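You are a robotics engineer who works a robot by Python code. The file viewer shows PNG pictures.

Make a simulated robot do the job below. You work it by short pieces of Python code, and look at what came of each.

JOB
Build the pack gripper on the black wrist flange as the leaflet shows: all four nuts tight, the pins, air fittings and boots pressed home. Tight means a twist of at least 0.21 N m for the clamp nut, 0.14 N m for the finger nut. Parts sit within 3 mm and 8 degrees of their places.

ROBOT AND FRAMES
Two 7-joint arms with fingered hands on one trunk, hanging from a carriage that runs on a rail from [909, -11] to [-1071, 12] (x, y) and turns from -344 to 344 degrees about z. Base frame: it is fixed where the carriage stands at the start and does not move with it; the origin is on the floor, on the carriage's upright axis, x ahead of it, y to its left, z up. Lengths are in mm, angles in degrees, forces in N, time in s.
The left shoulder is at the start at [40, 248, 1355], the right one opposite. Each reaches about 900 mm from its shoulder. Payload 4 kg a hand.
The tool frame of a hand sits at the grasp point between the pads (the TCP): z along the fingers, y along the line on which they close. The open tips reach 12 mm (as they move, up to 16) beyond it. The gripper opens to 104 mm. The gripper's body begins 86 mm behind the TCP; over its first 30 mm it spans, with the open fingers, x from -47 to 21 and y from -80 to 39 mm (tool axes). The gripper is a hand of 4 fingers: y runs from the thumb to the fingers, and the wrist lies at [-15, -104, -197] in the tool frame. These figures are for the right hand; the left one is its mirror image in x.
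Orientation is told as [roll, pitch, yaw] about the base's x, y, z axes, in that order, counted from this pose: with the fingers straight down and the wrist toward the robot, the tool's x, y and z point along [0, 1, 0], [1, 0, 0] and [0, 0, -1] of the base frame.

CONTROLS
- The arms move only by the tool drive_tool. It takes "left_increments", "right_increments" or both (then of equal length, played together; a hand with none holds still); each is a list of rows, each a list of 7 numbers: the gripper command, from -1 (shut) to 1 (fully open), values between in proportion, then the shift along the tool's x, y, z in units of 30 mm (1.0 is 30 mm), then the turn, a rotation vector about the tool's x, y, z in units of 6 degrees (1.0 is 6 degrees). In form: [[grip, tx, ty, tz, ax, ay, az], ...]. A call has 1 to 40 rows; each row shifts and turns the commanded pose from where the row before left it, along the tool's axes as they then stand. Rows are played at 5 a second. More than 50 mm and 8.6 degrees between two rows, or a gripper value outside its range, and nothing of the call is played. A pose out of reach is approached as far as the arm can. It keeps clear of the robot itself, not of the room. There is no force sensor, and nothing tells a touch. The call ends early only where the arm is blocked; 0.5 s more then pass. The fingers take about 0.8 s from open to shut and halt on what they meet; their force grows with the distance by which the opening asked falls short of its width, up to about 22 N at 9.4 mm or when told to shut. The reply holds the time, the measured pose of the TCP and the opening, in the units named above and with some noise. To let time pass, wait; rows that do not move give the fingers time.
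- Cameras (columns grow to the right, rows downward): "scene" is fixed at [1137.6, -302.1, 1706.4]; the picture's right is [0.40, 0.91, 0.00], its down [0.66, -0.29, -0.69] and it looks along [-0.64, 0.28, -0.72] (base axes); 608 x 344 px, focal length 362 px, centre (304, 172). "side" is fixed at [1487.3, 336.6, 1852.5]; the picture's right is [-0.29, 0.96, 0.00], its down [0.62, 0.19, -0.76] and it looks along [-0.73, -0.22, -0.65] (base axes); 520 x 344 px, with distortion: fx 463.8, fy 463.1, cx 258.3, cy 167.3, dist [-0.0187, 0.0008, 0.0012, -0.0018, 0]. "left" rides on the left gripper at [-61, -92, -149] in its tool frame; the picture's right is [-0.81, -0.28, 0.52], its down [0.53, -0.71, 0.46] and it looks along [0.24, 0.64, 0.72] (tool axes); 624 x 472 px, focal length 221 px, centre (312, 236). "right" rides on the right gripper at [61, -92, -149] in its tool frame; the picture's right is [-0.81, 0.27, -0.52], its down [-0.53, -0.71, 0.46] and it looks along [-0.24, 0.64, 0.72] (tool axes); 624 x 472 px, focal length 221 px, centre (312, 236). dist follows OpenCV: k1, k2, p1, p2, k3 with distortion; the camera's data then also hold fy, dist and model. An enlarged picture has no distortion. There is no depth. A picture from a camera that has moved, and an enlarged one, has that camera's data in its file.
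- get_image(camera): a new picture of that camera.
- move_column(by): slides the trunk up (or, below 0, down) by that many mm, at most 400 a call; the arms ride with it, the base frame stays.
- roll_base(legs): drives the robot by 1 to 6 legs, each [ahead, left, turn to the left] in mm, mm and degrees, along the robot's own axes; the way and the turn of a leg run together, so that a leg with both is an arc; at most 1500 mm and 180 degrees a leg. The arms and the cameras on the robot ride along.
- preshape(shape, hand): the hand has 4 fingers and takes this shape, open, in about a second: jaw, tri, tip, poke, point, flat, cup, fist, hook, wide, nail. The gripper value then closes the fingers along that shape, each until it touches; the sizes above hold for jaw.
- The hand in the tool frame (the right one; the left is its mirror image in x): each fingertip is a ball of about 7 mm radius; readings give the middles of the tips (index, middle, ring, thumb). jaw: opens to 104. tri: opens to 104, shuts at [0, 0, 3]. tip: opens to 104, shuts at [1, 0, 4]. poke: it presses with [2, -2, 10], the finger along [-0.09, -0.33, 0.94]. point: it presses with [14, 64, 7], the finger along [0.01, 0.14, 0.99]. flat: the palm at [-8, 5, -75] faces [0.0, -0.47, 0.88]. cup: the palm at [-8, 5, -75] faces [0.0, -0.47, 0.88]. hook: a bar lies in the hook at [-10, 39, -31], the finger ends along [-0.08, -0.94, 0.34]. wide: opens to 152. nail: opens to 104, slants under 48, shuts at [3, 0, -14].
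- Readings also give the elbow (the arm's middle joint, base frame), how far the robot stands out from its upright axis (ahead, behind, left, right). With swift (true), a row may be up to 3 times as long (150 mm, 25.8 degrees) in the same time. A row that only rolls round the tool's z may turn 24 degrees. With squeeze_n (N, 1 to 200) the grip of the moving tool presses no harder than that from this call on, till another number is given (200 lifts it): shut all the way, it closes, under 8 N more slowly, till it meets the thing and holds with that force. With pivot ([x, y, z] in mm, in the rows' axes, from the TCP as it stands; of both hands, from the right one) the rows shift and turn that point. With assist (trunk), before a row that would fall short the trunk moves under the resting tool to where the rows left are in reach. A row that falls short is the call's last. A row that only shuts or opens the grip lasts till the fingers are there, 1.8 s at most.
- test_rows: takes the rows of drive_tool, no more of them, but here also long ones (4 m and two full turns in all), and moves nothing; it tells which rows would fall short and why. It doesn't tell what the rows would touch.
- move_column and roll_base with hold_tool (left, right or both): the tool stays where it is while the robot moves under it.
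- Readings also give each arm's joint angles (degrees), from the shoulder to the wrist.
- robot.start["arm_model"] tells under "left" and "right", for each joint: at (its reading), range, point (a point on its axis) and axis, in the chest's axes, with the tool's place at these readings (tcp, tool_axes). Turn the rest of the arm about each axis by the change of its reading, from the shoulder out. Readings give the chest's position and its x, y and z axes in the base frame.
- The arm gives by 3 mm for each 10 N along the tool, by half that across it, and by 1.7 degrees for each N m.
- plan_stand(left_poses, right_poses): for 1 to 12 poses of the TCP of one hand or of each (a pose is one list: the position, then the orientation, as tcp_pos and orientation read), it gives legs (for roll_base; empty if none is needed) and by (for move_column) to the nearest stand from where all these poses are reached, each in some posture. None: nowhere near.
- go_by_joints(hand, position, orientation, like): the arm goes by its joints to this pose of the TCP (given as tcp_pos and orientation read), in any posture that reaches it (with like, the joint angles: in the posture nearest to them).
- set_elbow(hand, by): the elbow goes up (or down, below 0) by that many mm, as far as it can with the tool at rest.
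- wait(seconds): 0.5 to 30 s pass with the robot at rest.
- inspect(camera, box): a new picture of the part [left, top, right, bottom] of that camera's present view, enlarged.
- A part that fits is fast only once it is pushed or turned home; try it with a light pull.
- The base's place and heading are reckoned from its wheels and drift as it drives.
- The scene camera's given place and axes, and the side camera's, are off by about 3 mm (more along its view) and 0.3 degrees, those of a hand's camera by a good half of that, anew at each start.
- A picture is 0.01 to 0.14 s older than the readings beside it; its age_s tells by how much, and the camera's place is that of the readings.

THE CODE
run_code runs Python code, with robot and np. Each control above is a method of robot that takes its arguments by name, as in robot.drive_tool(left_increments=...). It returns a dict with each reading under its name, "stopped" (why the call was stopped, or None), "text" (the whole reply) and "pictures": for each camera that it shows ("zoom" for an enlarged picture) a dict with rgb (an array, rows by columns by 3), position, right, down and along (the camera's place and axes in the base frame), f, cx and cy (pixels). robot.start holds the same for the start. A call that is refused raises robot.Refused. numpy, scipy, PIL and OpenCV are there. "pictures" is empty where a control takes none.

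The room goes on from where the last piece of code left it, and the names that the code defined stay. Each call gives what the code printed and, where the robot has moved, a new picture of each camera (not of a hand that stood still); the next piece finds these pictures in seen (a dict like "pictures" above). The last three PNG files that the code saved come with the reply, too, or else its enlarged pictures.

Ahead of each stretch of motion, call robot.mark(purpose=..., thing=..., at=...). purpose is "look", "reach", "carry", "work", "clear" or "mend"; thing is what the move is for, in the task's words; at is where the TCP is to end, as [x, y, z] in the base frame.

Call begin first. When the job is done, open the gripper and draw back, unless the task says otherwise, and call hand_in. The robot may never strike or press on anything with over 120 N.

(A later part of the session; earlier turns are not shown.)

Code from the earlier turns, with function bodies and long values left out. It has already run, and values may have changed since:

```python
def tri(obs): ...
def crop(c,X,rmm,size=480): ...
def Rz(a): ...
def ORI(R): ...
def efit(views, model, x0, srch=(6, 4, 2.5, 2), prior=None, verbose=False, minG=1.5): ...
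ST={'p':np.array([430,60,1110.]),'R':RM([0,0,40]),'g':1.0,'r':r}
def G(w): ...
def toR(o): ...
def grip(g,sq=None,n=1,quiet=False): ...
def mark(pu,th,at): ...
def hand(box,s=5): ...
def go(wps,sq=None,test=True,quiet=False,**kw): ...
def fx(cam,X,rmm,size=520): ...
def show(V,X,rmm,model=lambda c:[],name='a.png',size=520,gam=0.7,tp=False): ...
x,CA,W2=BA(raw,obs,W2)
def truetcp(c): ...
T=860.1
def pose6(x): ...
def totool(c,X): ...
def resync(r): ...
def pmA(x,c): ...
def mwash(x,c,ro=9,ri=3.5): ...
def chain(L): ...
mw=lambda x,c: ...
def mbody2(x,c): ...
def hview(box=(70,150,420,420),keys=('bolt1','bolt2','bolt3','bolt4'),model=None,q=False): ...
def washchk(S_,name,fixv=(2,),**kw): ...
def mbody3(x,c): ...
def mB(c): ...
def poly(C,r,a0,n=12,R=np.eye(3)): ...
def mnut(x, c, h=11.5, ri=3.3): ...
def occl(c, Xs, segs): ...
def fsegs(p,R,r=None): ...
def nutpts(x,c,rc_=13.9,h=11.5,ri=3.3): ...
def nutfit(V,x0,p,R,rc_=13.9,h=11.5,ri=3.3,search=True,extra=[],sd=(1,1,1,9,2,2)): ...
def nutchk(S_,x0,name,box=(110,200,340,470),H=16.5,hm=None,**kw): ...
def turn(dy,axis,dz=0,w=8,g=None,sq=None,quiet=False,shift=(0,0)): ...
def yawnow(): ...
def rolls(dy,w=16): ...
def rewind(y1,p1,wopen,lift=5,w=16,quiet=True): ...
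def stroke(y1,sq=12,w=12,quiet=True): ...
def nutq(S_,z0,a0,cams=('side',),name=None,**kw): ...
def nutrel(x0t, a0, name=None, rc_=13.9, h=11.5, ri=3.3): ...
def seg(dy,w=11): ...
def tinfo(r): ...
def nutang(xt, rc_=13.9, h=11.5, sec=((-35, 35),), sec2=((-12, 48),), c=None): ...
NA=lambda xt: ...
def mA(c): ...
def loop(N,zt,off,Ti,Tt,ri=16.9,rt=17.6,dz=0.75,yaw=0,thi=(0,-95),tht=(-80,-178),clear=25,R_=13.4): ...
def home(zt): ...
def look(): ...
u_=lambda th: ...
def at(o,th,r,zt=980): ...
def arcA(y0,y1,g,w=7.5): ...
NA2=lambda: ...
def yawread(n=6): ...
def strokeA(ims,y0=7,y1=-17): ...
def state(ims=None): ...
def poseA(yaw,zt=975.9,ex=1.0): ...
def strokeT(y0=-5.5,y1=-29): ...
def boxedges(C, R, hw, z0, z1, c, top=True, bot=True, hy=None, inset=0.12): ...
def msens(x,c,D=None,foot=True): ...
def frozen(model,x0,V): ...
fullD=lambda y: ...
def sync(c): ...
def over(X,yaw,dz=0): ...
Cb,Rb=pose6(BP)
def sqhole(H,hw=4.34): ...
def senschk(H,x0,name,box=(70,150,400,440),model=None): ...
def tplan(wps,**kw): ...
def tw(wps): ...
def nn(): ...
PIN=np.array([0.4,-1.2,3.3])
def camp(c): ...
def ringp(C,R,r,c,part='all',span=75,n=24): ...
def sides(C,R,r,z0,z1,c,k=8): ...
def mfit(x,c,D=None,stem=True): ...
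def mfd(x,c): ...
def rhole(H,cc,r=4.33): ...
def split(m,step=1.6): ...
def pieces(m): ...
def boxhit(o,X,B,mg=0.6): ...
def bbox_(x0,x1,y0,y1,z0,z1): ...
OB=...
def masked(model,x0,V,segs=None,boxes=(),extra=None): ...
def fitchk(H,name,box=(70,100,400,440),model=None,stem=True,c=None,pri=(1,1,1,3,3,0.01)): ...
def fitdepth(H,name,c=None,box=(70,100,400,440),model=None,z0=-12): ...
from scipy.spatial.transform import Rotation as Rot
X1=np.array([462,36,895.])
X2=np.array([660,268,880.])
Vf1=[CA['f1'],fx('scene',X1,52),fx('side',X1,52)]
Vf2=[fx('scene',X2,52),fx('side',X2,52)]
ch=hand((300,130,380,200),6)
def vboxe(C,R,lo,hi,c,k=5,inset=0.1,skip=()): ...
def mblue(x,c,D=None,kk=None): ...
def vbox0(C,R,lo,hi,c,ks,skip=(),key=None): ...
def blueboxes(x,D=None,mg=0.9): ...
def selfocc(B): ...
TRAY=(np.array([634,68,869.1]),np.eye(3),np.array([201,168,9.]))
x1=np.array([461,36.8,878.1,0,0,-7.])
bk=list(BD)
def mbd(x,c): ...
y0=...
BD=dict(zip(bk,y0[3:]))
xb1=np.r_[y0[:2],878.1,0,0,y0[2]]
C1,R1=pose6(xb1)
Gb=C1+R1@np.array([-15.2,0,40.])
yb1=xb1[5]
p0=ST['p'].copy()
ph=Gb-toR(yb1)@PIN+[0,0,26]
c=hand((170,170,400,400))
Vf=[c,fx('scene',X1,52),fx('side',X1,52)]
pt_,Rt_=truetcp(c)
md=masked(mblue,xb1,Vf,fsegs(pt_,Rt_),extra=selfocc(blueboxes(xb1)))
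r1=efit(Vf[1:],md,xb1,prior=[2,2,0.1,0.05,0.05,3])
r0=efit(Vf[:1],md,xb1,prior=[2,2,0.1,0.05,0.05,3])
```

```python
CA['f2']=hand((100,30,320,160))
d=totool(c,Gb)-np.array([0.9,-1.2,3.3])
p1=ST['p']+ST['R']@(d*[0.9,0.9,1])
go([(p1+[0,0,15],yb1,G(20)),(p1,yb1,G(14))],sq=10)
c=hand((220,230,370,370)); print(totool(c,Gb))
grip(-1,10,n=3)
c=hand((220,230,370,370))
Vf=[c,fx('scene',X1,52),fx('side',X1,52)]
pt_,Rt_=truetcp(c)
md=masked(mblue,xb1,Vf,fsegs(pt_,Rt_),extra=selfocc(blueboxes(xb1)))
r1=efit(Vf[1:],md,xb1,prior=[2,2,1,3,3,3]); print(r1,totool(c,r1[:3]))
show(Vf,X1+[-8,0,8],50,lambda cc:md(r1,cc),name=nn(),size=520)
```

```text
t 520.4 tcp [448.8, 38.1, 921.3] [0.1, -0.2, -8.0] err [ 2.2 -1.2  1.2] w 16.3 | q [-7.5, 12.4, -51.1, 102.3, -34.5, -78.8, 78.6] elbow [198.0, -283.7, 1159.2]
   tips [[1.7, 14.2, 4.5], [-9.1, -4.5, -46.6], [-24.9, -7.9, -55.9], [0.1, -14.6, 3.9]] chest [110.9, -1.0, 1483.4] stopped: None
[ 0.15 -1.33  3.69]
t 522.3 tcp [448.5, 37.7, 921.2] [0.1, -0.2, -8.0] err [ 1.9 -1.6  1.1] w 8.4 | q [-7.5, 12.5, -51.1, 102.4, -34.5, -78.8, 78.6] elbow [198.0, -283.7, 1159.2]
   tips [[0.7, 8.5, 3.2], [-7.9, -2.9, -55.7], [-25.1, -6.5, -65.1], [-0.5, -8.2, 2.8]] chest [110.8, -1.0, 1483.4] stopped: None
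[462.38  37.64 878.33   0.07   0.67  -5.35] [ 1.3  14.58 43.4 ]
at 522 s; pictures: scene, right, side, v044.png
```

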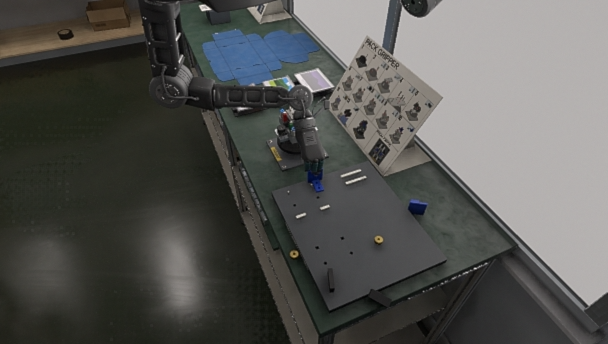

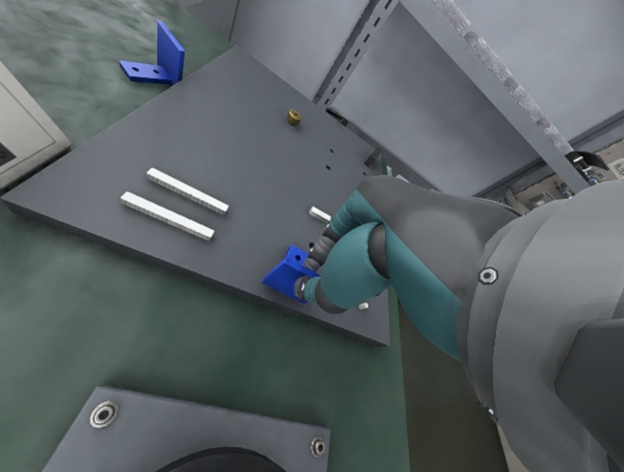

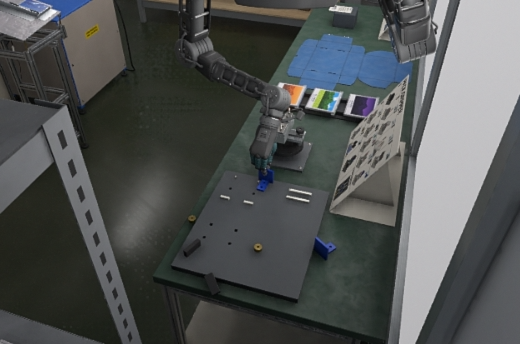

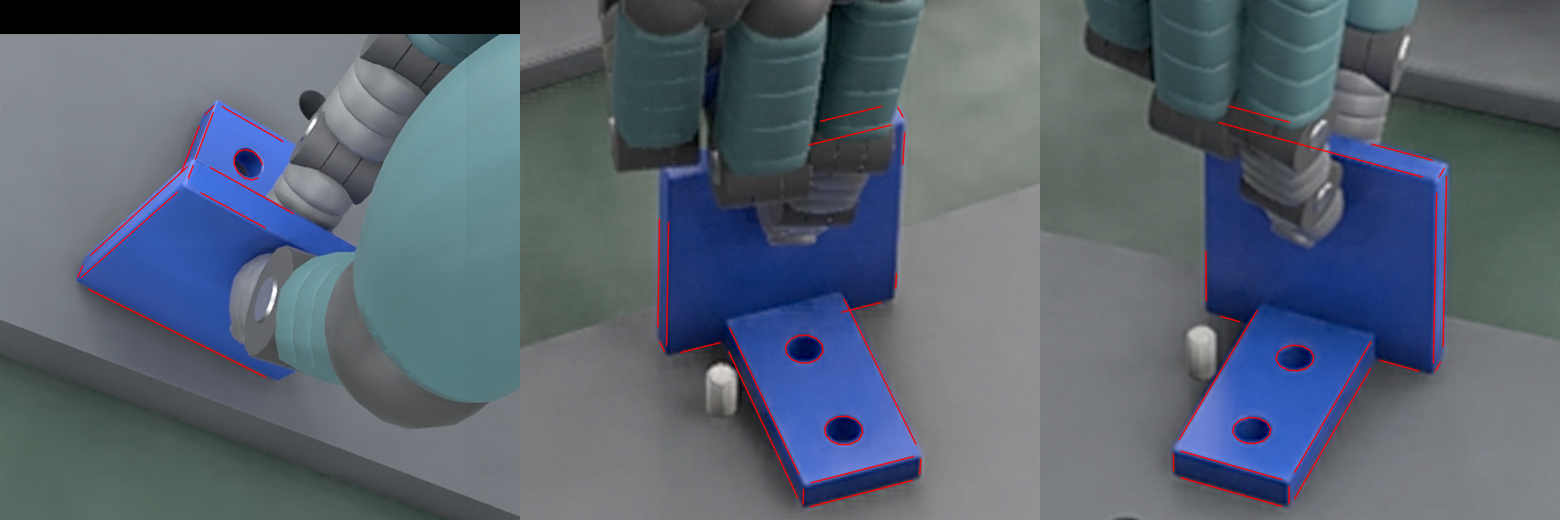

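```python
pt_,Rt_=truetcp(c)
Cs,Rs=pose6(r1)
fb=totool(c,Cs); Rin=Rt_.T@Rs
PR=Cb+Rb@np.array([28,0,42.]); PL=Cb+Rb@np.array([-28,0,42.])
Rw=Rb@Rin.T
pt=PR+[0,0,27.5]-Rw@fb
print(pt,ORI(Rw))
p0=ST['p'].copy()
mark('carry','blue finger',pt)
go([(p0+[0,0,40],yb1,-1),(np.array([425,43,1045.]),Rw,-1),(pt+[45,0,7],Rw,-1),(pt+[6,0,3],Rw,-1),(pt,Rw,-1)])
def studs(cc,s=1):
    m=[]
    m+=sides(Cb+Rb@np.array([50*s,0,42.]),Rb,3.0,3,20,cc,6)
    m+=sides(Cb+Rb@np.array([28*s,0,42.]),Rb,3.0,0.5,4,cc,3)
    return m
OB2=OB+[bbox_(-57,-45,-34,-22,26,50),bbox_(45,57,-34,-22,26,50),bbox_(47.8,52.2,-2.2,2.2,42,64),bbox_(-52.2,-47.8,-2.2,2.2,42,64)]
def bluechk(Pt,yaw0,name,s=1,box=(70,150,400,450),model=None,boxes=None):
    c=hview(box,model=model or mA)
    X=Pt+Rb@np.array([5*s,0,28.])
    Vf=[c,fx('scene',X,55),fx('side',X,55)]
    pt_,Rt_=truetcp(c)
    Rs=Rt_@Rin; rv=Rot.from_matrix(Rs@Rz(-yaw0)).as_rotvec(degrees=True)
    x0=np.r_[pt_+Rt_@fb,rv[0],rv[1],yaw0+rv[2]]
    md=masked(mblue,x0,Vf,fsegs(pt_,Rt_),boxes or OB2,extra=selfocc(blueboxes(x0)))
    r=efit(Vf,md,x0,prior=[2,2,2,3,3,3]); r2=efit(Vf[1:],md,r,prior=[2,2,2,3,3,3])
    for q in (r,r2):
        C,R=pose6(q)
        print('blue',q,'peg hole',Rb.T@(C-Pt),'stud hole',Rb.T@(C+R@[22,0,0]-Pt)-[22*s,0,0])
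    show(Vf,X,48,lambda cc:md(r,cc)+studs(cc,s),name=name,size=600)
    return c,r
c,r1=bluechk(PR,-1.3,nn())
```

```text
[ 286.52   49.83 1062.4 ] [ 0.14 -0.9  -3.86]
t 524.6 tcp [287.4, 49.2, 1061.9] [0.4, -0.9, -4.2] err [ 0.9 -0.6 -0.5] w 7.1 | q [-21.5, 12.1, -69.4, 127.5, -54.8, -99.0, 73.1] elbow [114.2, -298.8, 1177.3]
   tips [[1.7, 7.7, 2.9], [-8.1, -2.7, -58.0], [-24.7, -4.2, -64.8], [-0.5, -8.2, 2.8]] chest [111.0, -1.0, 1483.3] stopped: None
hview [-2.03  0.04  2.52 -0.01 -0.35  0.03] ['bolt2', 'bolt3', 'bolt4'] 0.31
blue [ 300.88   50.31 1019.62   -0.05    1.88    0.12] peg hole [-0.95  0.08 27.88] stud hole [-0.97  0.62 27.16]
blue [ 300.22   50.31 1019.31   -0.04    2.32    0.52] peg hole [-1.62  0.07 27.56] stud hole [-1.65  0.75 26.68]
at 525 s; pictures: scene, right, side, v045.png
```

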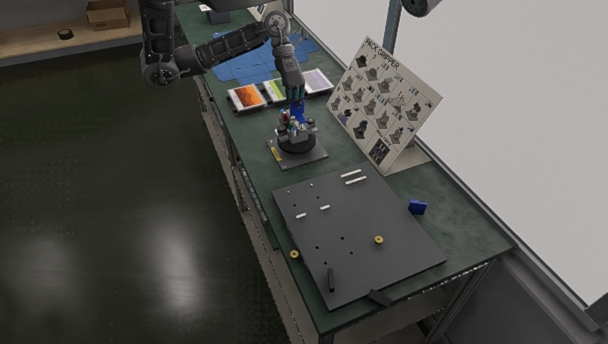

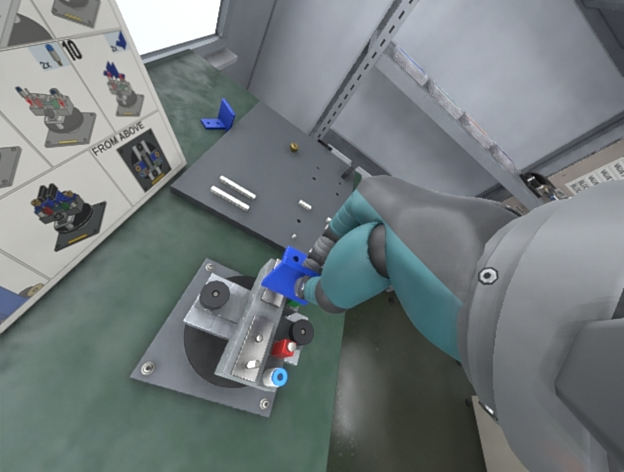

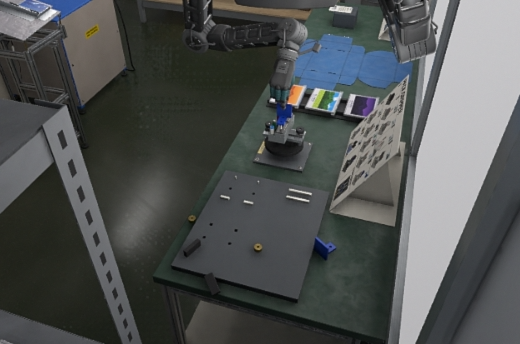

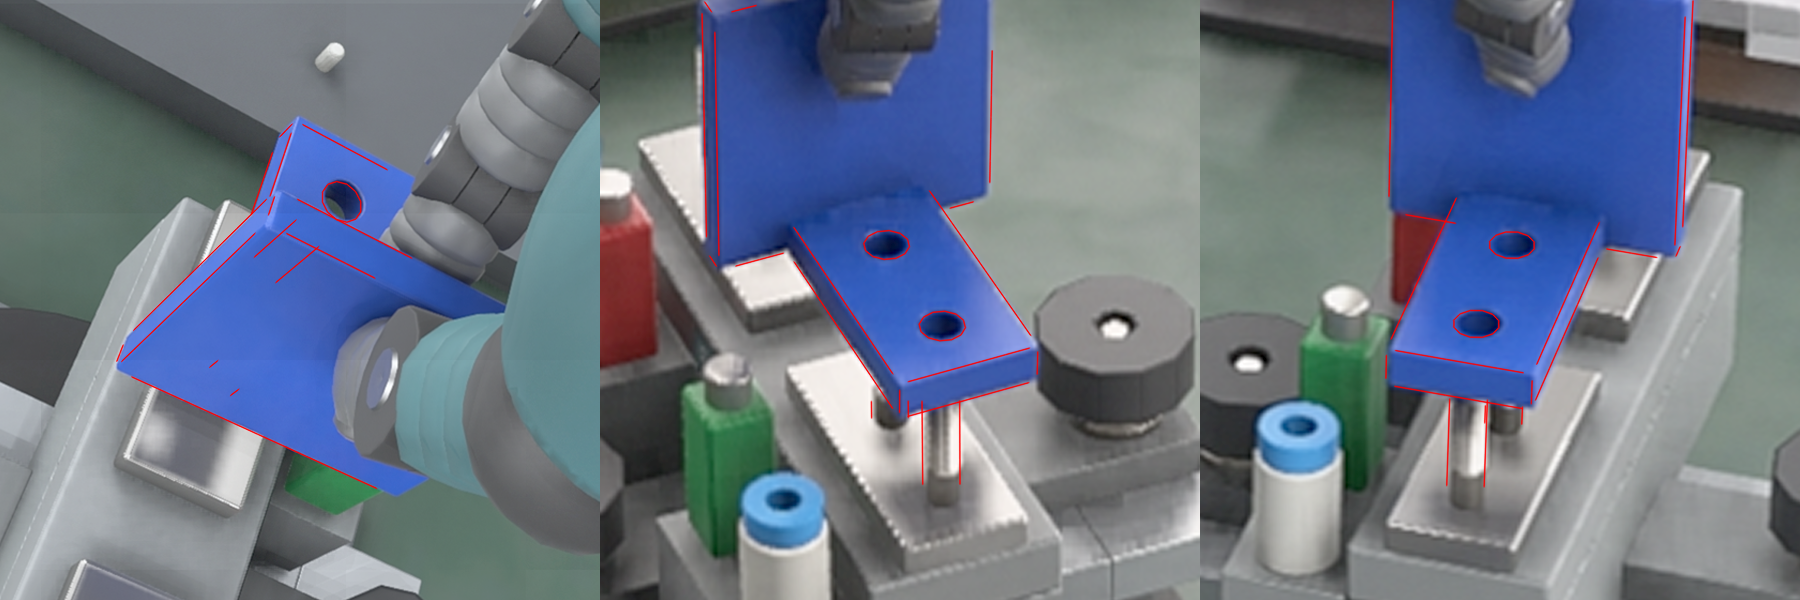

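```python
def moveTo(r,Ct,Rt,gain=1.0):
    """commanded pose that takes the part (pose r) to (Ct,Rt)"""
    C,R=pose6(r) if len(r)==6 else r
    dR=Rt@R.T
    pt_,Rt_=truetcp(c)
    pn=Ct+dR@(pt_-C)
    d=pn-pt_
    return ST['p']+d*np.array([gain,gain,1]), dR@ST['R']
ra=r1.copy(); ra[:3]+=[-0.33,0,-0.15]; ra[4]+=0.2; ra[5]+=0.2
pt_,Rt_=truetcp(c); Cs,Rs=pose6(ra); fb=totool(c,Cs); Rin=Rt_.T@Rs
p1,R1=moveTo(ra,PR+[0,0,24.2],Rb)
print(p1-ST['p'],ORI(R1))
go([(p1,R1,-1)],v=6)
c,r1=bluechk(PR,-1.3,nn())
```

```text
[-0.39  0.32 -4.1 ] [ 0.33 -2.97 -5.47]
t 525.2 tcp [286.2, 50.6, 1057.8] [0.4, -3.2, -5.6] err [ 0.1  0.5 -0.5] w 6.3 | q [-21.5, 12.0, -70.2, 125.6, -57.5, -98.6, 75.7] elbow [114.3, -297.2, 1179.1]
   tips [[1.7, 7.7, 2.9], [-8.1, -2.7, -58.0], [-24.7, -4.2, -64.8], [-0.5, -8.2, 2.8]] chest [110.9, -0.9, 1483.3] stopped: None
hview [-0.11 -1.21  0.34  0.07 -0.   -0.36] ['bolt2', 'bolt3', 'bolt4'] 0.37
blue [ 303.11   50.39 1014.86   -0.13   -1.12   -2.03] peg hole [ 1.27  0.21 23.12] stud hole [ 1.27 -0.07 23.55]
blue [ 303.17   50.56 1014.87   -0.2    -0.89   -1.48] peg hole [ 1.32  0.38 23.13] stud hole [ 1.32  0.3  23.48]
at 525 s; pictures: scene, right, side, v046.png
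```

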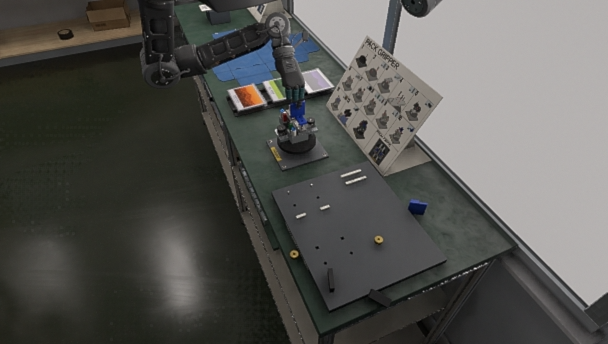

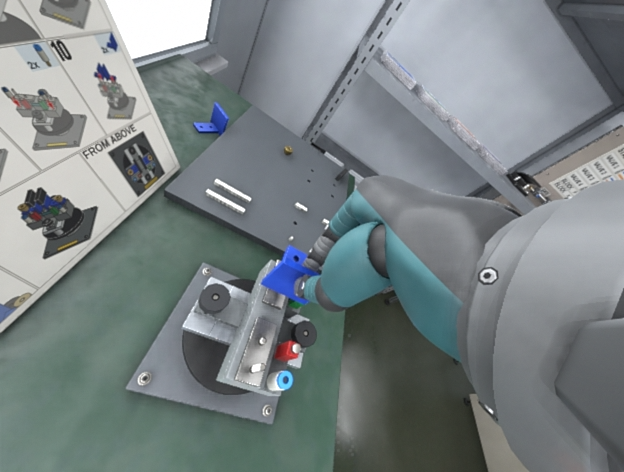

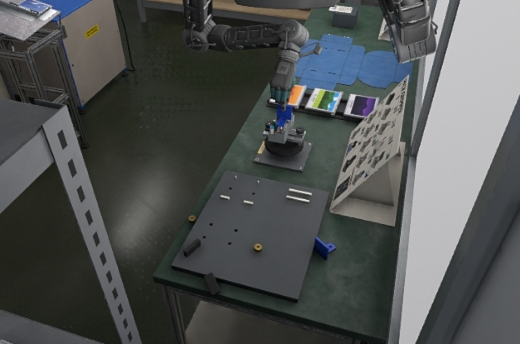

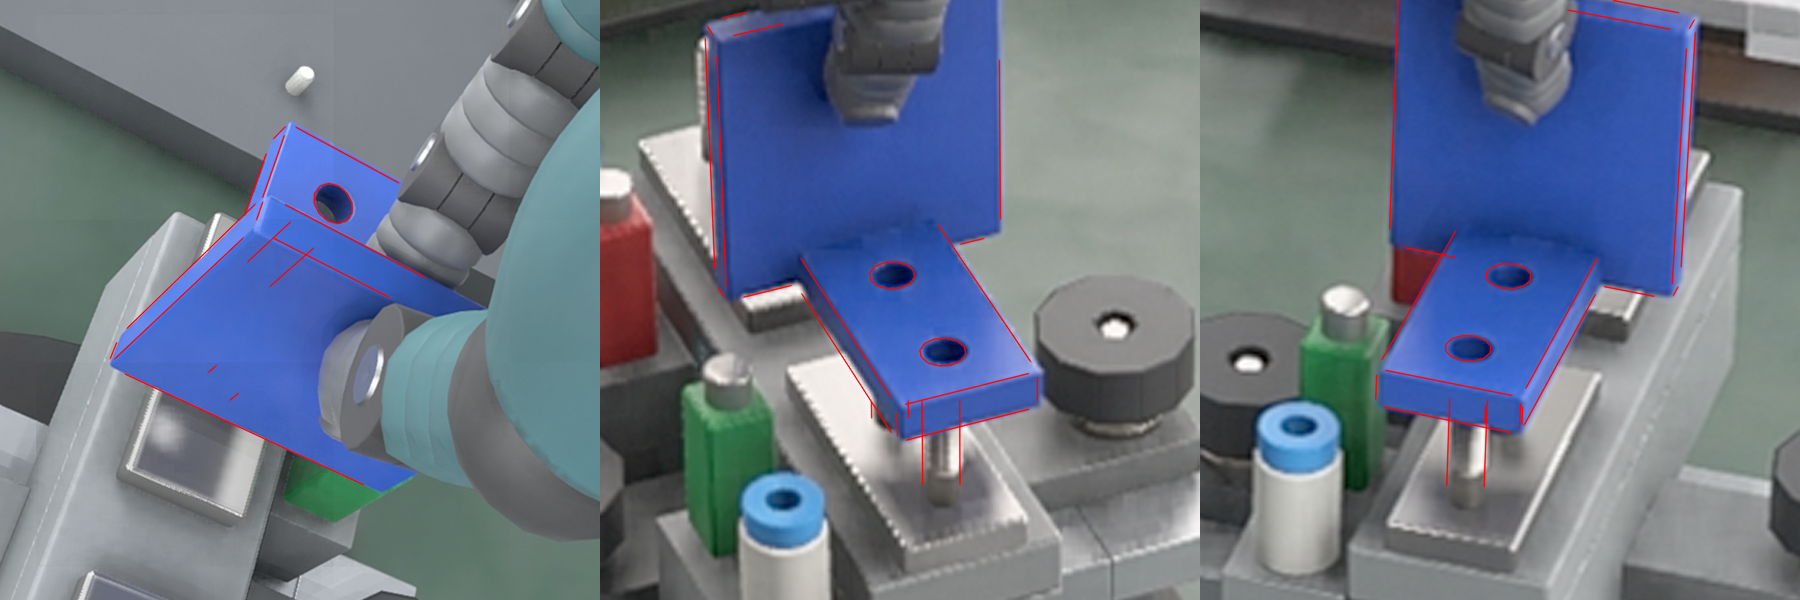

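```python
pt_,Rt_=truetcp(c); Cs,Rs=pose6(r1); fb=totool(c,Cs); Rin=Rt_.T@Rs
p0=ST['p'].copy()
go([(p0+[-1.1,-0.15,0],None,-1),(p0+[-1.1,-0.15,-6.5],None,-1)],v=2.0,blend=0.5)
c,r1=bluechk(PR,-1.3,nn())
```

```text
t 526.4 tcp [286.1, 48.8, 1051.0] [0.3, -3.2, -5.5] err [ 1.1 -1.2 -0.8] w 5.9 | q [-21.7, 12.3, -70.1, 124.9, -57.3, -98.0, 76.5] elbow [113.6, -298.0, 1177.3]
   tips [[1.6, 6.0, 2.7], [-8.1, -2.7, -58.0], [-24.7, -4.2, -64.8], [0.2, -7.0, 2.2]] chest [110.8, -1.0, 1483.3] stopped: None
hview [-1.08 -0.85  0.48  0.22 -0.06 -0.06] ['bolt2', 'bolt3', 'bolt4'] 0.3
blue [ 301.31   49.99 1009.2    -0.05   -1.53   -2.41] peg hole [-0.52 -0.23 17.46] stud hole [-0.53 -0.66 18.05]
blue [ 301.6    50.   1009.52   -0.29   -1.02   -2.21] peg hole [-0.23 -0.21 17.78] stud hole [-0.23 -0.57 18.17]
at 526 s; pictures: scene, right, side, v047.png
```

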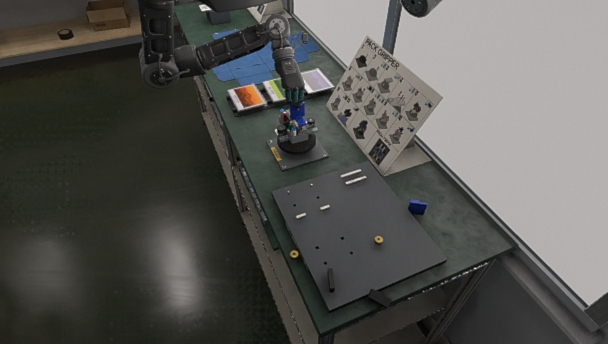

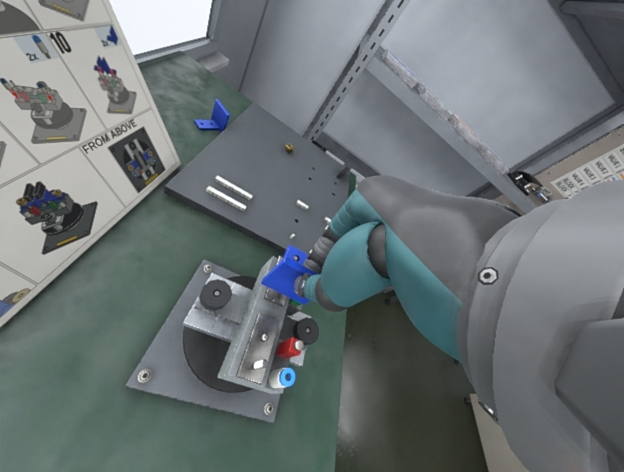

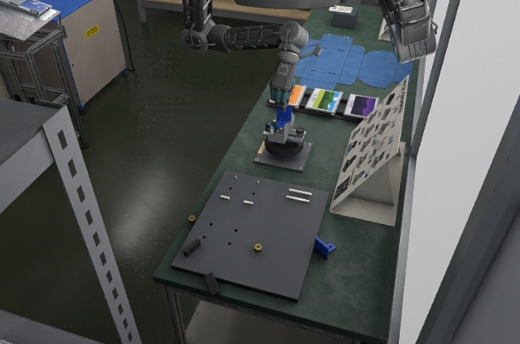

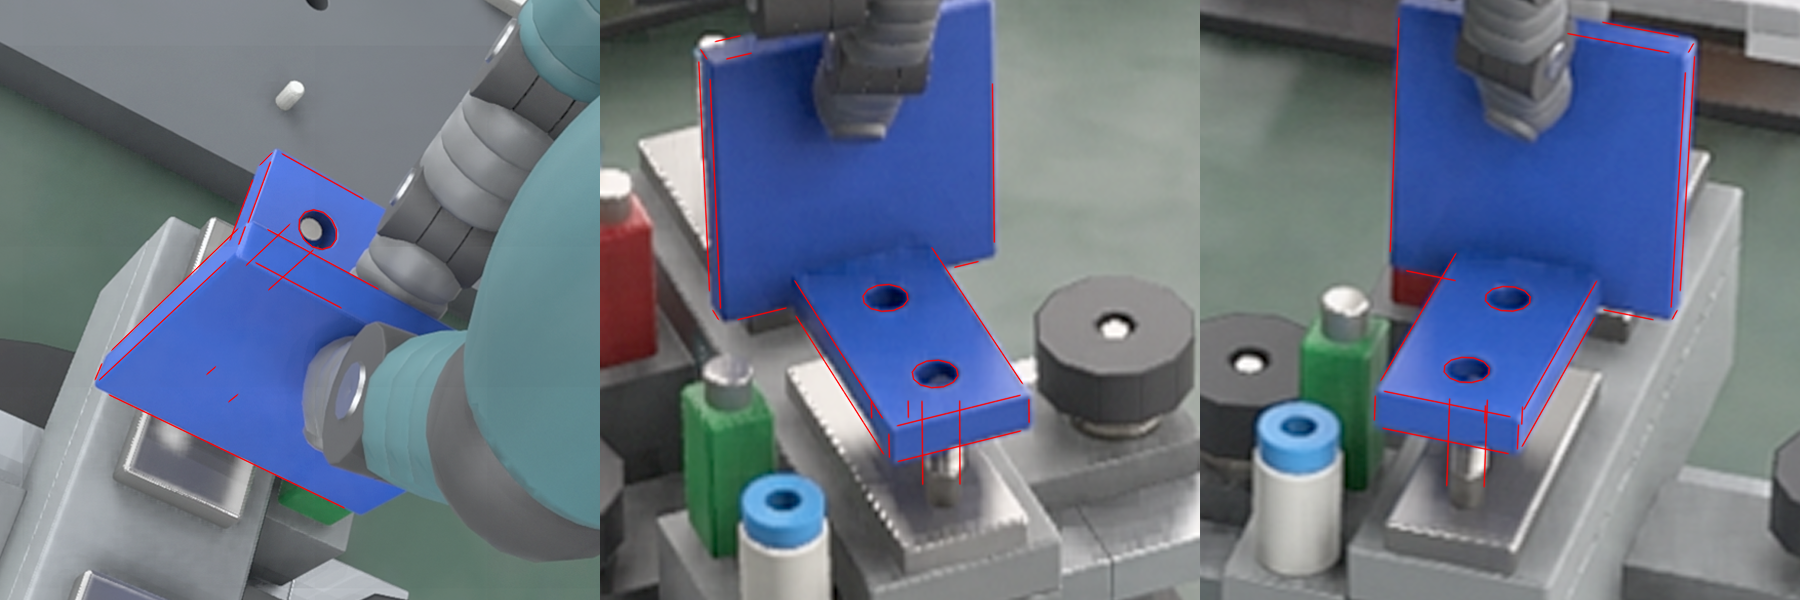

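```python
pt_,Rt_=truetcp(c); Cs,Rs=pose6(r1); fb=totool(c,Cs); Rin=Rt_.T@Rs
ra=r1.copy(); ra[:3]+=[0.15,0,0.15]; ra[4]+=0.3
p1,R1=moveTo(ra,PR+[0,0,9.0],Rb,0.8)
mark('carry','blue finger',p1-[0,0,10])
go([(p1,R1,-1),(p1-[0,0,10.0],R1,-1)],v=2.8,blend=1)
c,r1=bluechk(PR,-1.3,nn())
```

```text
t 528.3 tcp [287.9, 48.6, 1033.0] [0.3, -2.1, -4.8] err [ 1.8 -1.3 -0.5] w 6.6 | q [-21.7, 13.0, -68.6, 123.2, -54.9, -95.7, 77.4] elbow [115.5, -301.4, 1179.6]
   tips [[1.6, 6.0, 2.7], [-8.1, -2.7, -58.0], [-24.7, -4.2, -64.8], [0.2, -7.0, 2.2]] chest [110.8, -1.0, 1483.4] stopped: None
hview [-1.15 -0.5   1.01  0.02  0.   -0.32] ['bolt2', 'bolt3', 'bolt4'] 0.34
blue [301.78  49.79 991.88  -0.07   0.28  -1.89] peg hole [-0.04 -0.42  0.14] stud hole [-0.05 -0.66  0.03]
blue [301.88  49.87 991.85  -0.38   0.29  -1.5 ] peg hole [ 0.06 -0.34  0.1 ] stud hole [ 0.06 -0.42 -0.  ]
at 528 s; pictures: scene, right, side, v048.png
```

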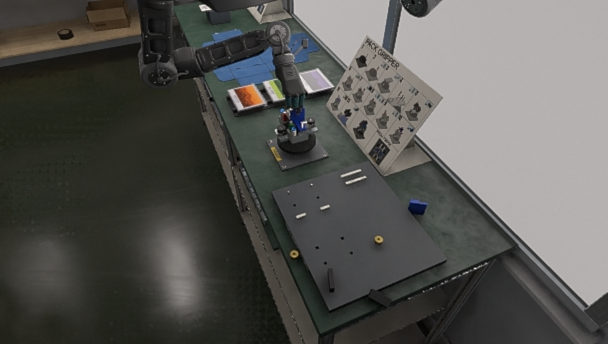

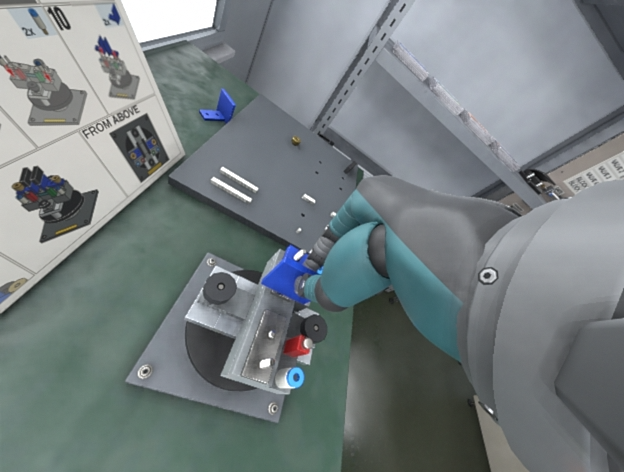

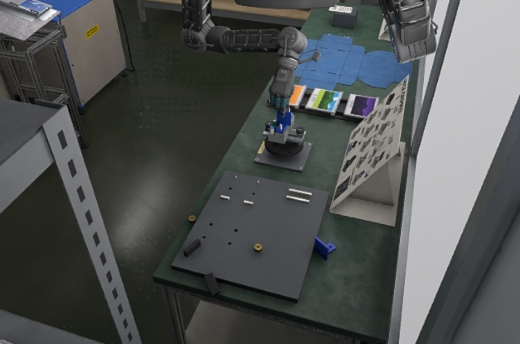

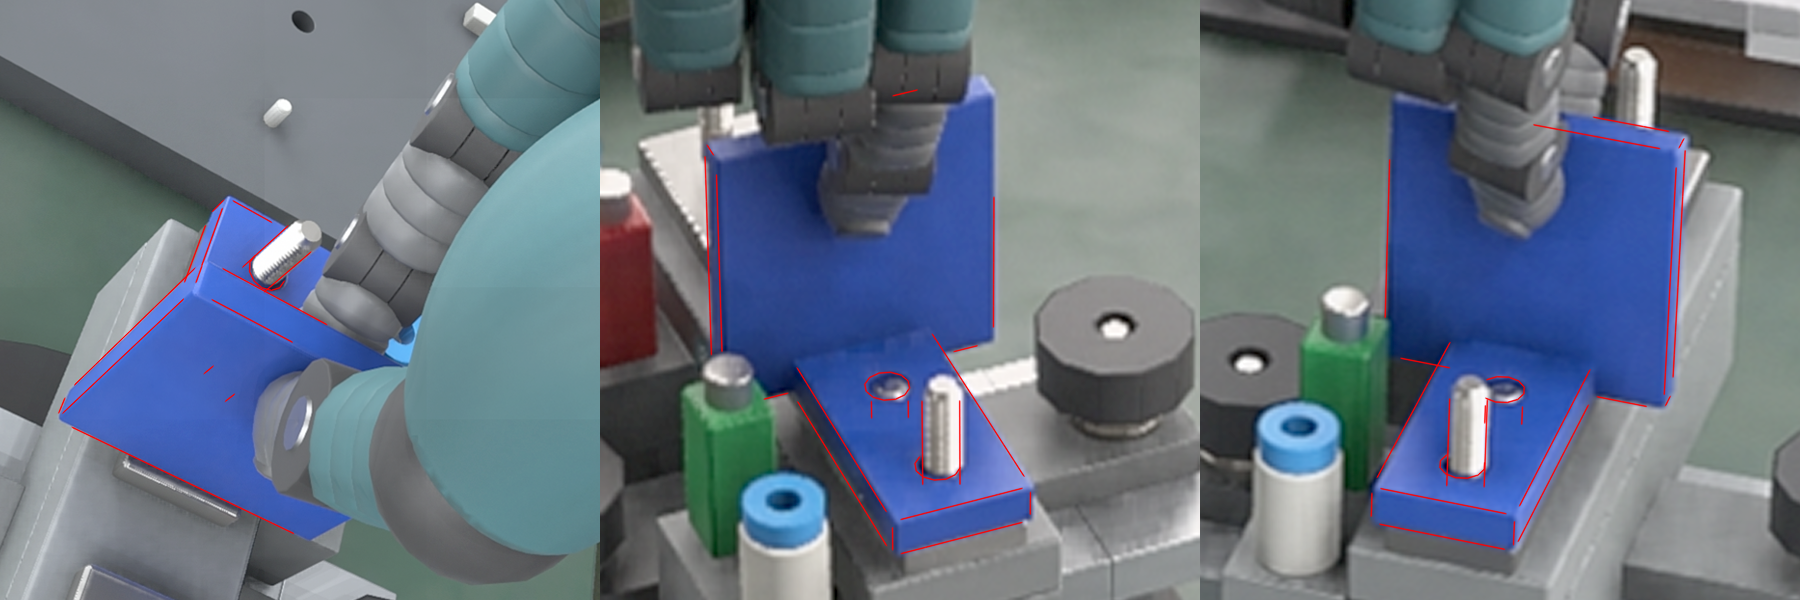

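```python
Vf2=[CA['f2'],fx('scene',X2,52),fx('side',X2,52)]
# corners of the blade's top from the two fixed views (crop pixels of the earlier picture)
cs_=[crop(v,X2,50,620) for v in Vf2]
A_=tri([(cs_[1],810,228),(cs_[2],1400-1240+620*0,130)]) if False else None
A_=tri([(cs_[1],815-620,228),(cs_[2],1398-1240,130)]); B_=tri([(cs_[1],1118-620,274),(cs_[2],1604-1240,312)])
print(A_,B_)
A_=np.array(A_[0] if isinstance(A_,tuple) else A_);B_=np.array(B_[0] if isinstance(B_,tuple) else B_)
dv=B_-A_; yw_=np.degrees(np.arctan2(dv[1],dv[0]))+90
mid=(A_+B_)/2
x2=np.r_[mid[:2]+15.2*np.array([np.cos(np.radians(yw_)),np.sin(np.radians(yw_))]),T,0,0,yw_]; print(x2)
for it in range(2):
    md=masked(mblue,x2,Vf2,boxes=[TRAY],extra=selfocc(blueboxes(x2)))
    x2=efit(Vf2[1:],md,x2,prior=[2,2,0.5,1,1,4],srch=(10,6,4,2.5,2)); print(x2)
print(efit(Vf2,md,x2,prior=[2,2,0.5,1,1,4]))
show(Vf2,X2,50,lambda cc:md(x2,cc),name=nn(),size=560)
```

```text
(array([656.97, 240.01, 911.01]), array([0.09, 0.09])) (array([683.38, 278.34, 910.08]), array([0.1, 0.1]))
[657.66 267.8  860.1    0.     0.   145.43]
[657.29 267.99 860.24  -0.05   0.15 144.89]
[657.29 267.99 860.25  -0.05   0.15 144.9 ]
[657.17 268.53 860.16   0.47   0.08 144.75]
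at 528 s; pictures: v049.png
```

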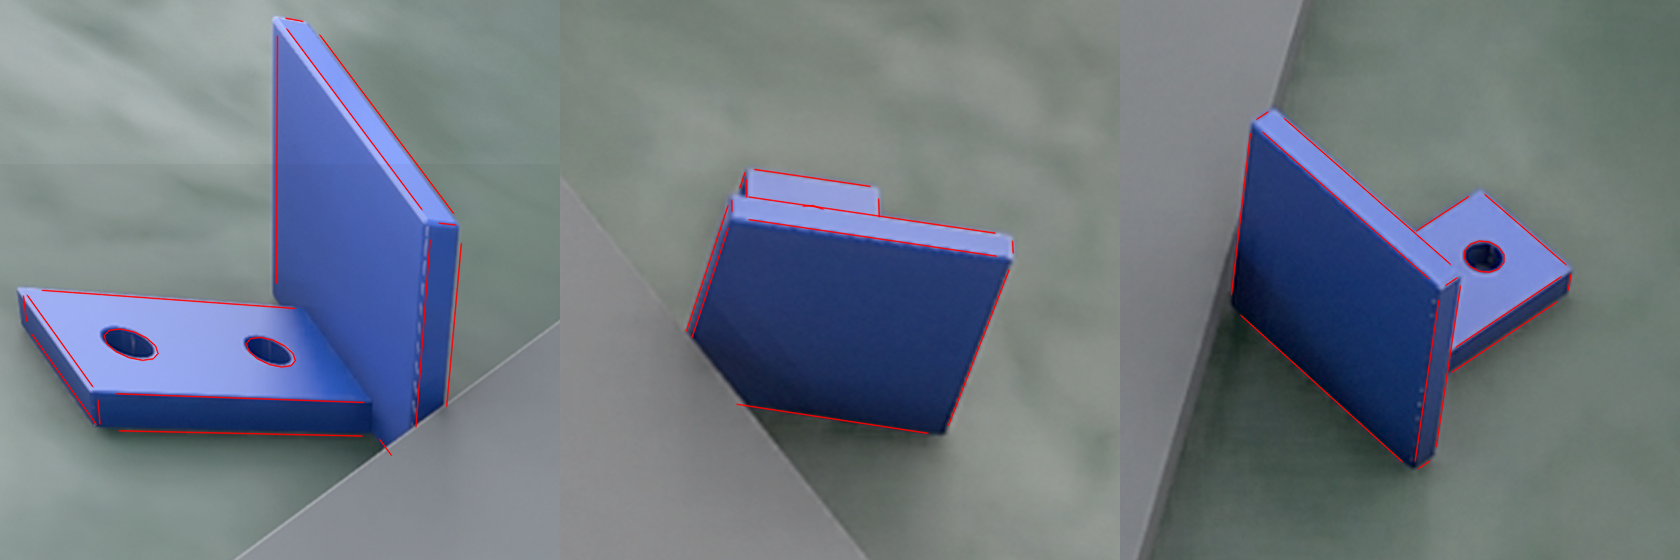

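```python
C2,R2=pose6(np.r_[x2[:2],T,0,0,x2[5]])
Gb2=C2+R2@np.array([-15.2,0,40.]); y2=x2[5]-90
p0=ST['p'].copy()
pg=Gb2-toR(y2)@PIN
for dz in (0,20,40,60):
    print(dz,tw([(p0+[0,0,35],-5,0),(np.array([480,100,1040.]),30,0),(pg+[0,0,70],y2,0),(pg+[0,0,dz],y2,0)]))
pl_=PL+Rb@np.array([15.2,0,40+27.])-toR(88.7)@PIN
print(pl_,tw([(p0+[0,0,35],-5,0),(np.array([400,51,1090.]),70,0),(pl_+[0,0,28],88.7,0),(pl_,88.7,0),(pl_-[0,0,27],88.7,0)]))
print(tw([(p0+[0,0,35],-5,0),(np.array([400,51,1070.]),70,0),(pl_,88.7,0)]))
am=robot.start['arm_model']['right']; print(am)
```

```text
0 right hand would fall short: row 4 (row 4: the arm is stretched; short by 16.0 mm and 0.0 degrees; the last pose is in reach with the trunk moved by -150.0 mm; with assist the robot looks for a place from which the rows are in reach)
20 every row is in reach
40 every row is in reach
60 every row is in reach
[ 261.47   52.31 1062.04] every row is in reach
every row is in reach
{'at': [69.82, 38.49, -50.87, 97.82, -131.31, 91.49, -136.68], 'range': [[-66.0, 170.0], [-23.0, 147.0], [-147.0, 147.0], [2.0, 144.0], [-164.0, 164.0], [-115.0, 115.0], [-172.0, 172.0]], 'point': [[40.0, -176.5, 0.0], [40.0, -248.3, 0.0], [111.5, -308.8, -26.3], [299.0, -431.5, -74.5], [387.7, -370.7, -29.4], [522.7, -206.7, 80.3], [555.8, -206.7, 36.3]], 'axis': [[0.0, -1.0, 0.0], [-0.345, 0.0, -0.9386], [0.7347, -0.6223, -0.27], [-0.101, -0.494, 0.8636], [0.5646, 0.6862, 0.4586], [-0.5486, 0.7271, -0.4126], [0.6017, 0.0008, -0.7987]], 'slides': [False, False, False, False, False, False, False], 'tcp': [627.1, -191.6, -117.0], 'tool_axes': [[-0.0009, 1.0, 0.0002], [1.0, 0.0009, -0.0001], [-0.0001, 0.0002, -1.0]]}
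at 528 s; pictures: scene, side
```

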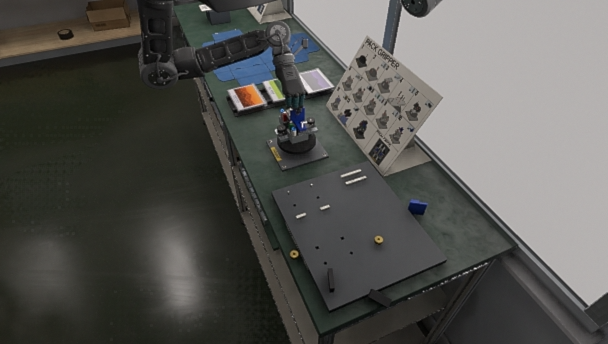

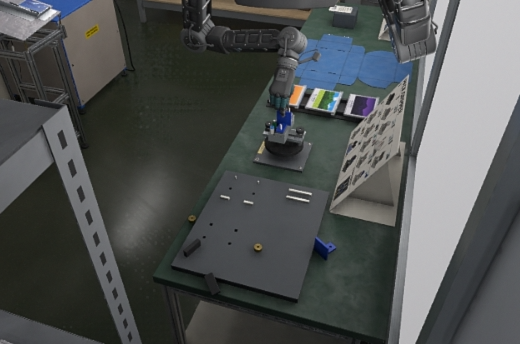

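```python
mark('clear','blue finger',p0+[0,0,30])
go([(p0+[0,0,0.5],None,G(14))],sq=200,quiet=True)
go([(p0+[0,0,32],-5,G(20))],quiet=True,ease=False)
mark('reach','blue finger',pg)
go([(np.array([420,85,1060.]),20,G(50)),(pg+[-30,-25,92],50,G(64)),(pg+[0,0,80],y2,G(64))])
r=robot.move_column(by=-55); resync(r)
print(ST['p'],r['right_tcp_pos'],r['chest position'],r['right_fingertips'],r['stopped'])
c=hand((190,190,400,400))
Vf=[c,fx('scene',X2,52),fx('side',X2,52)]
pt_,Rt_=truetcp(c)
x2[2:5]=[T,0,0]
md=masked(mblue,x2,Vf,fsegs(pt_,Rt_,r),boxes=[TRAY],extra=selfocc(blueboxes(x2)))
r0=efit(Vf[:1],md,x2,prior=[2,2,0.1,0.05,0.05,3])
print(r0,totool(c,Gb2),totool(c,r0[:3]+pose6(r0)[1]@[-15.2,0,40]))
show(Vf,X2+[5,-5,12],50,lambda cc:md(x2,cc),name=nn(),size=560)
```

```text
t 533.4 tcp [672.6, 258.9, 985.1] [-0.1, -0.1, 54.7] err [ 1.9 -1.1  1.7] w 62.5 | q [45.7, -5.8, -59.6, 45.5, 33.0, -42.2, 5.1] elbow [426.6, -115.7, 1269.9]
   tips [[-0.8, 39.2, 4.0], [-9.4, -4.4, -46.9], [-25.9, -7.1, -55.7], [0.5, -40.1, 3.0]] chest [110.0, -0.7, 1484.0] stopped: None
ridden cmd [672.51 259.76 928.1 ] [ 0.   0.  54.9]
t 534.7 tcp [672.4, 257.4, 930.6] [-0.1, -0.1, 54.7] err [-0.1 -1.2  1.2] w 62.5 | q [45.6, -5.8, -59.7, 45.5, 33.0, -42.2, 5.2] elbow [427.3, -117.1, 1216.2]
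   tips [[-0.8, 39.2, 4.0], [-9.4, -4.4, -46.9], [-25.9, -7.1, -55.7], [0.5, -40.1, 3.0]] chest [111.8, -1.0, 1428.7] stopped: None
   base [111.6, 0.7, 14.2] stands out [743.0, 94.0, 378.0, 310.0] left elbow [359.4, 380.7, 1307.2]
[672.46 258.58 929.35] [672.4, 257.4, 930.6] [111.8, -1.0, 1428.7] [[-0.8, 39.2, 4.0], [-9.4, -4.4, -46.9], [-25.9, -7.1, -55.7], [0.5, -40.1, 3.0]] None
[658.37 267.77 860.1    0.    -0.45 144.68] [ 2.88 -0.74 30.44] [ 2.12 -0.54 30.35]
at 535 s; pictures: scene, right, left, side, v050.png
```

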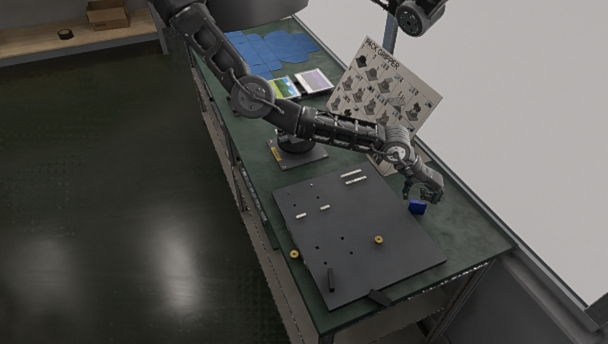

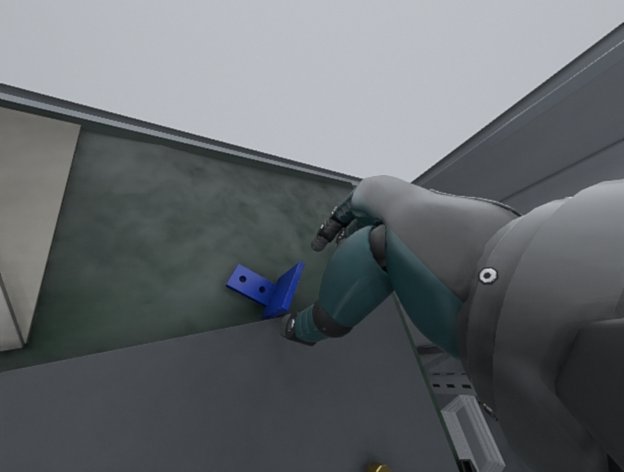

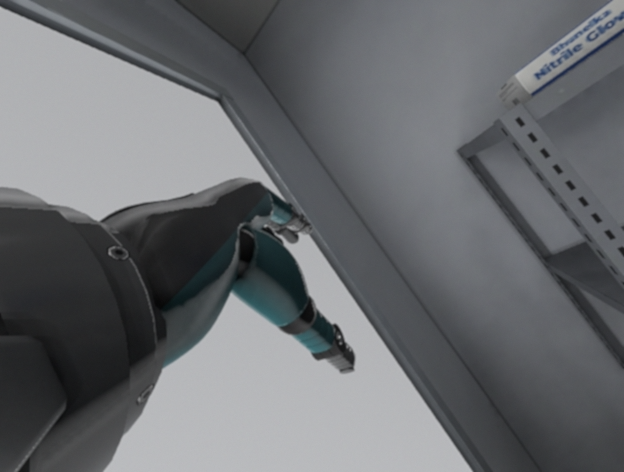

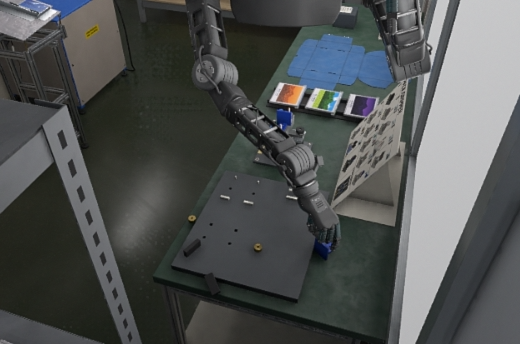

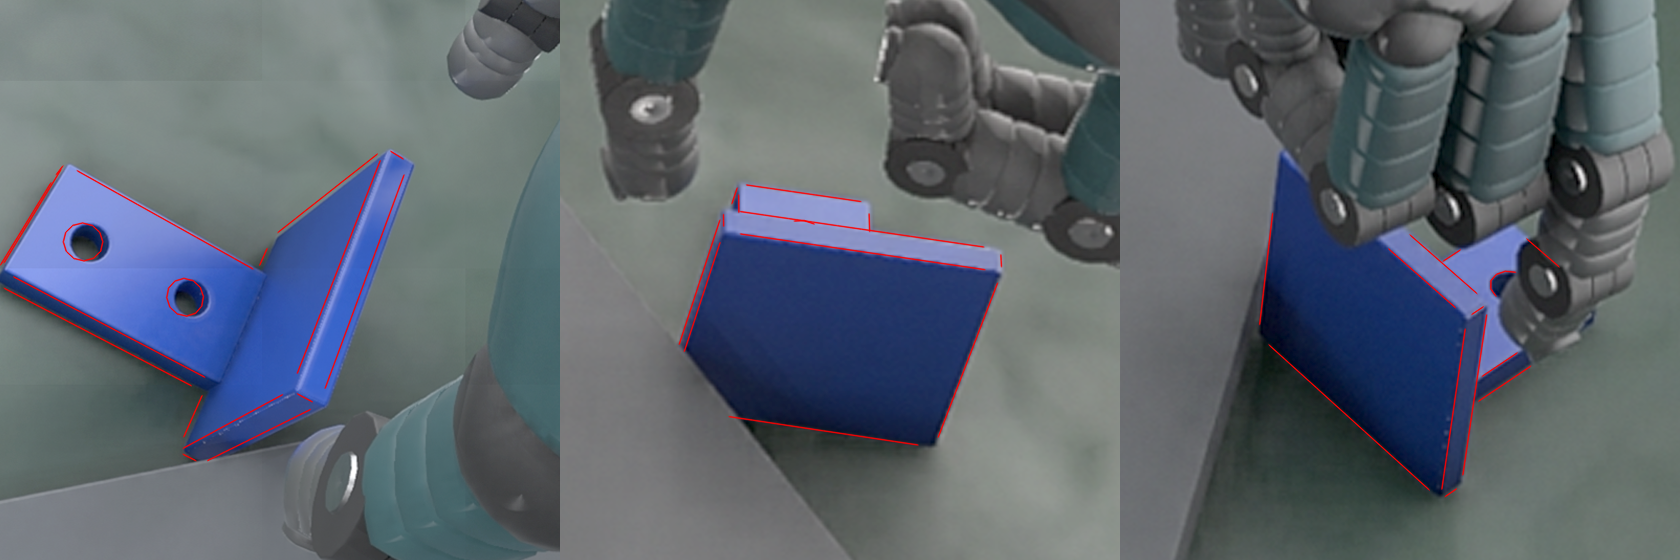

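```python
def bladept(c,x0,use=None):
    pt_,Rt_=truetcp(c)
    md=masked(mblue,x0,[c],fsegs(pt_,Rt_),boxes=[TRAY],extra=selfocc(blueboxes(x0)))
    r0=efit([c],md,x0,prior=[2,2,0.1,0.05,0.05,3])
    return r0,md,totool(c,r0[:3]+pose6(r0)[1]@[-15.2,0,40])
d=np.array([2.2,-0.55,30.35])-np.array([0.2,-0.6,3.3])
p1=ST['p']+ST['R']@(d*[0.9,0.9,1])
go([(p1+[0,0,15],y2,G(62)),(p1,y2,G(57))],sq=14)
c=hand((200,200,380,380)); c=hand((200,200,380,380))
r0,md,g_=bladept(c,x2); print(r0,g_,totool(c,Gb2))
Vf=[c,fx('scene',X2,52),fx('side',X2,52)]
show(Vf,X2+[5,-5,12],50,lambda cc:mblue(x2,cc),name=nn(),size=560,tp=True)
```

```text
t 535.3 tcp [670.2, 257.8, 902.9] [-0.1, -0.1, 54.7] err [-0.8 -1.9  0.6] w 53.6 | q [47.4, -7.4, -65.8, 38.5, 38.0, -36.3, 5.5] elbow [429.6, -103.0, 1225.1]
   tips [[0.1, 32.0, 4.2], [-9.8, -3.7, -48.2], [-25.9, -7.1, -55.7], [-0.4, -33.4, 2.5]] chest [110.4, -0.9, 1428.6] stopped: None
[658.8  267.78 860.05  -0.    -0.87 144.63] [0.34 0.88 2.68] [1.2  0.6  2.81]
at 535 s; pictures: scene, right, side, v051.png
```

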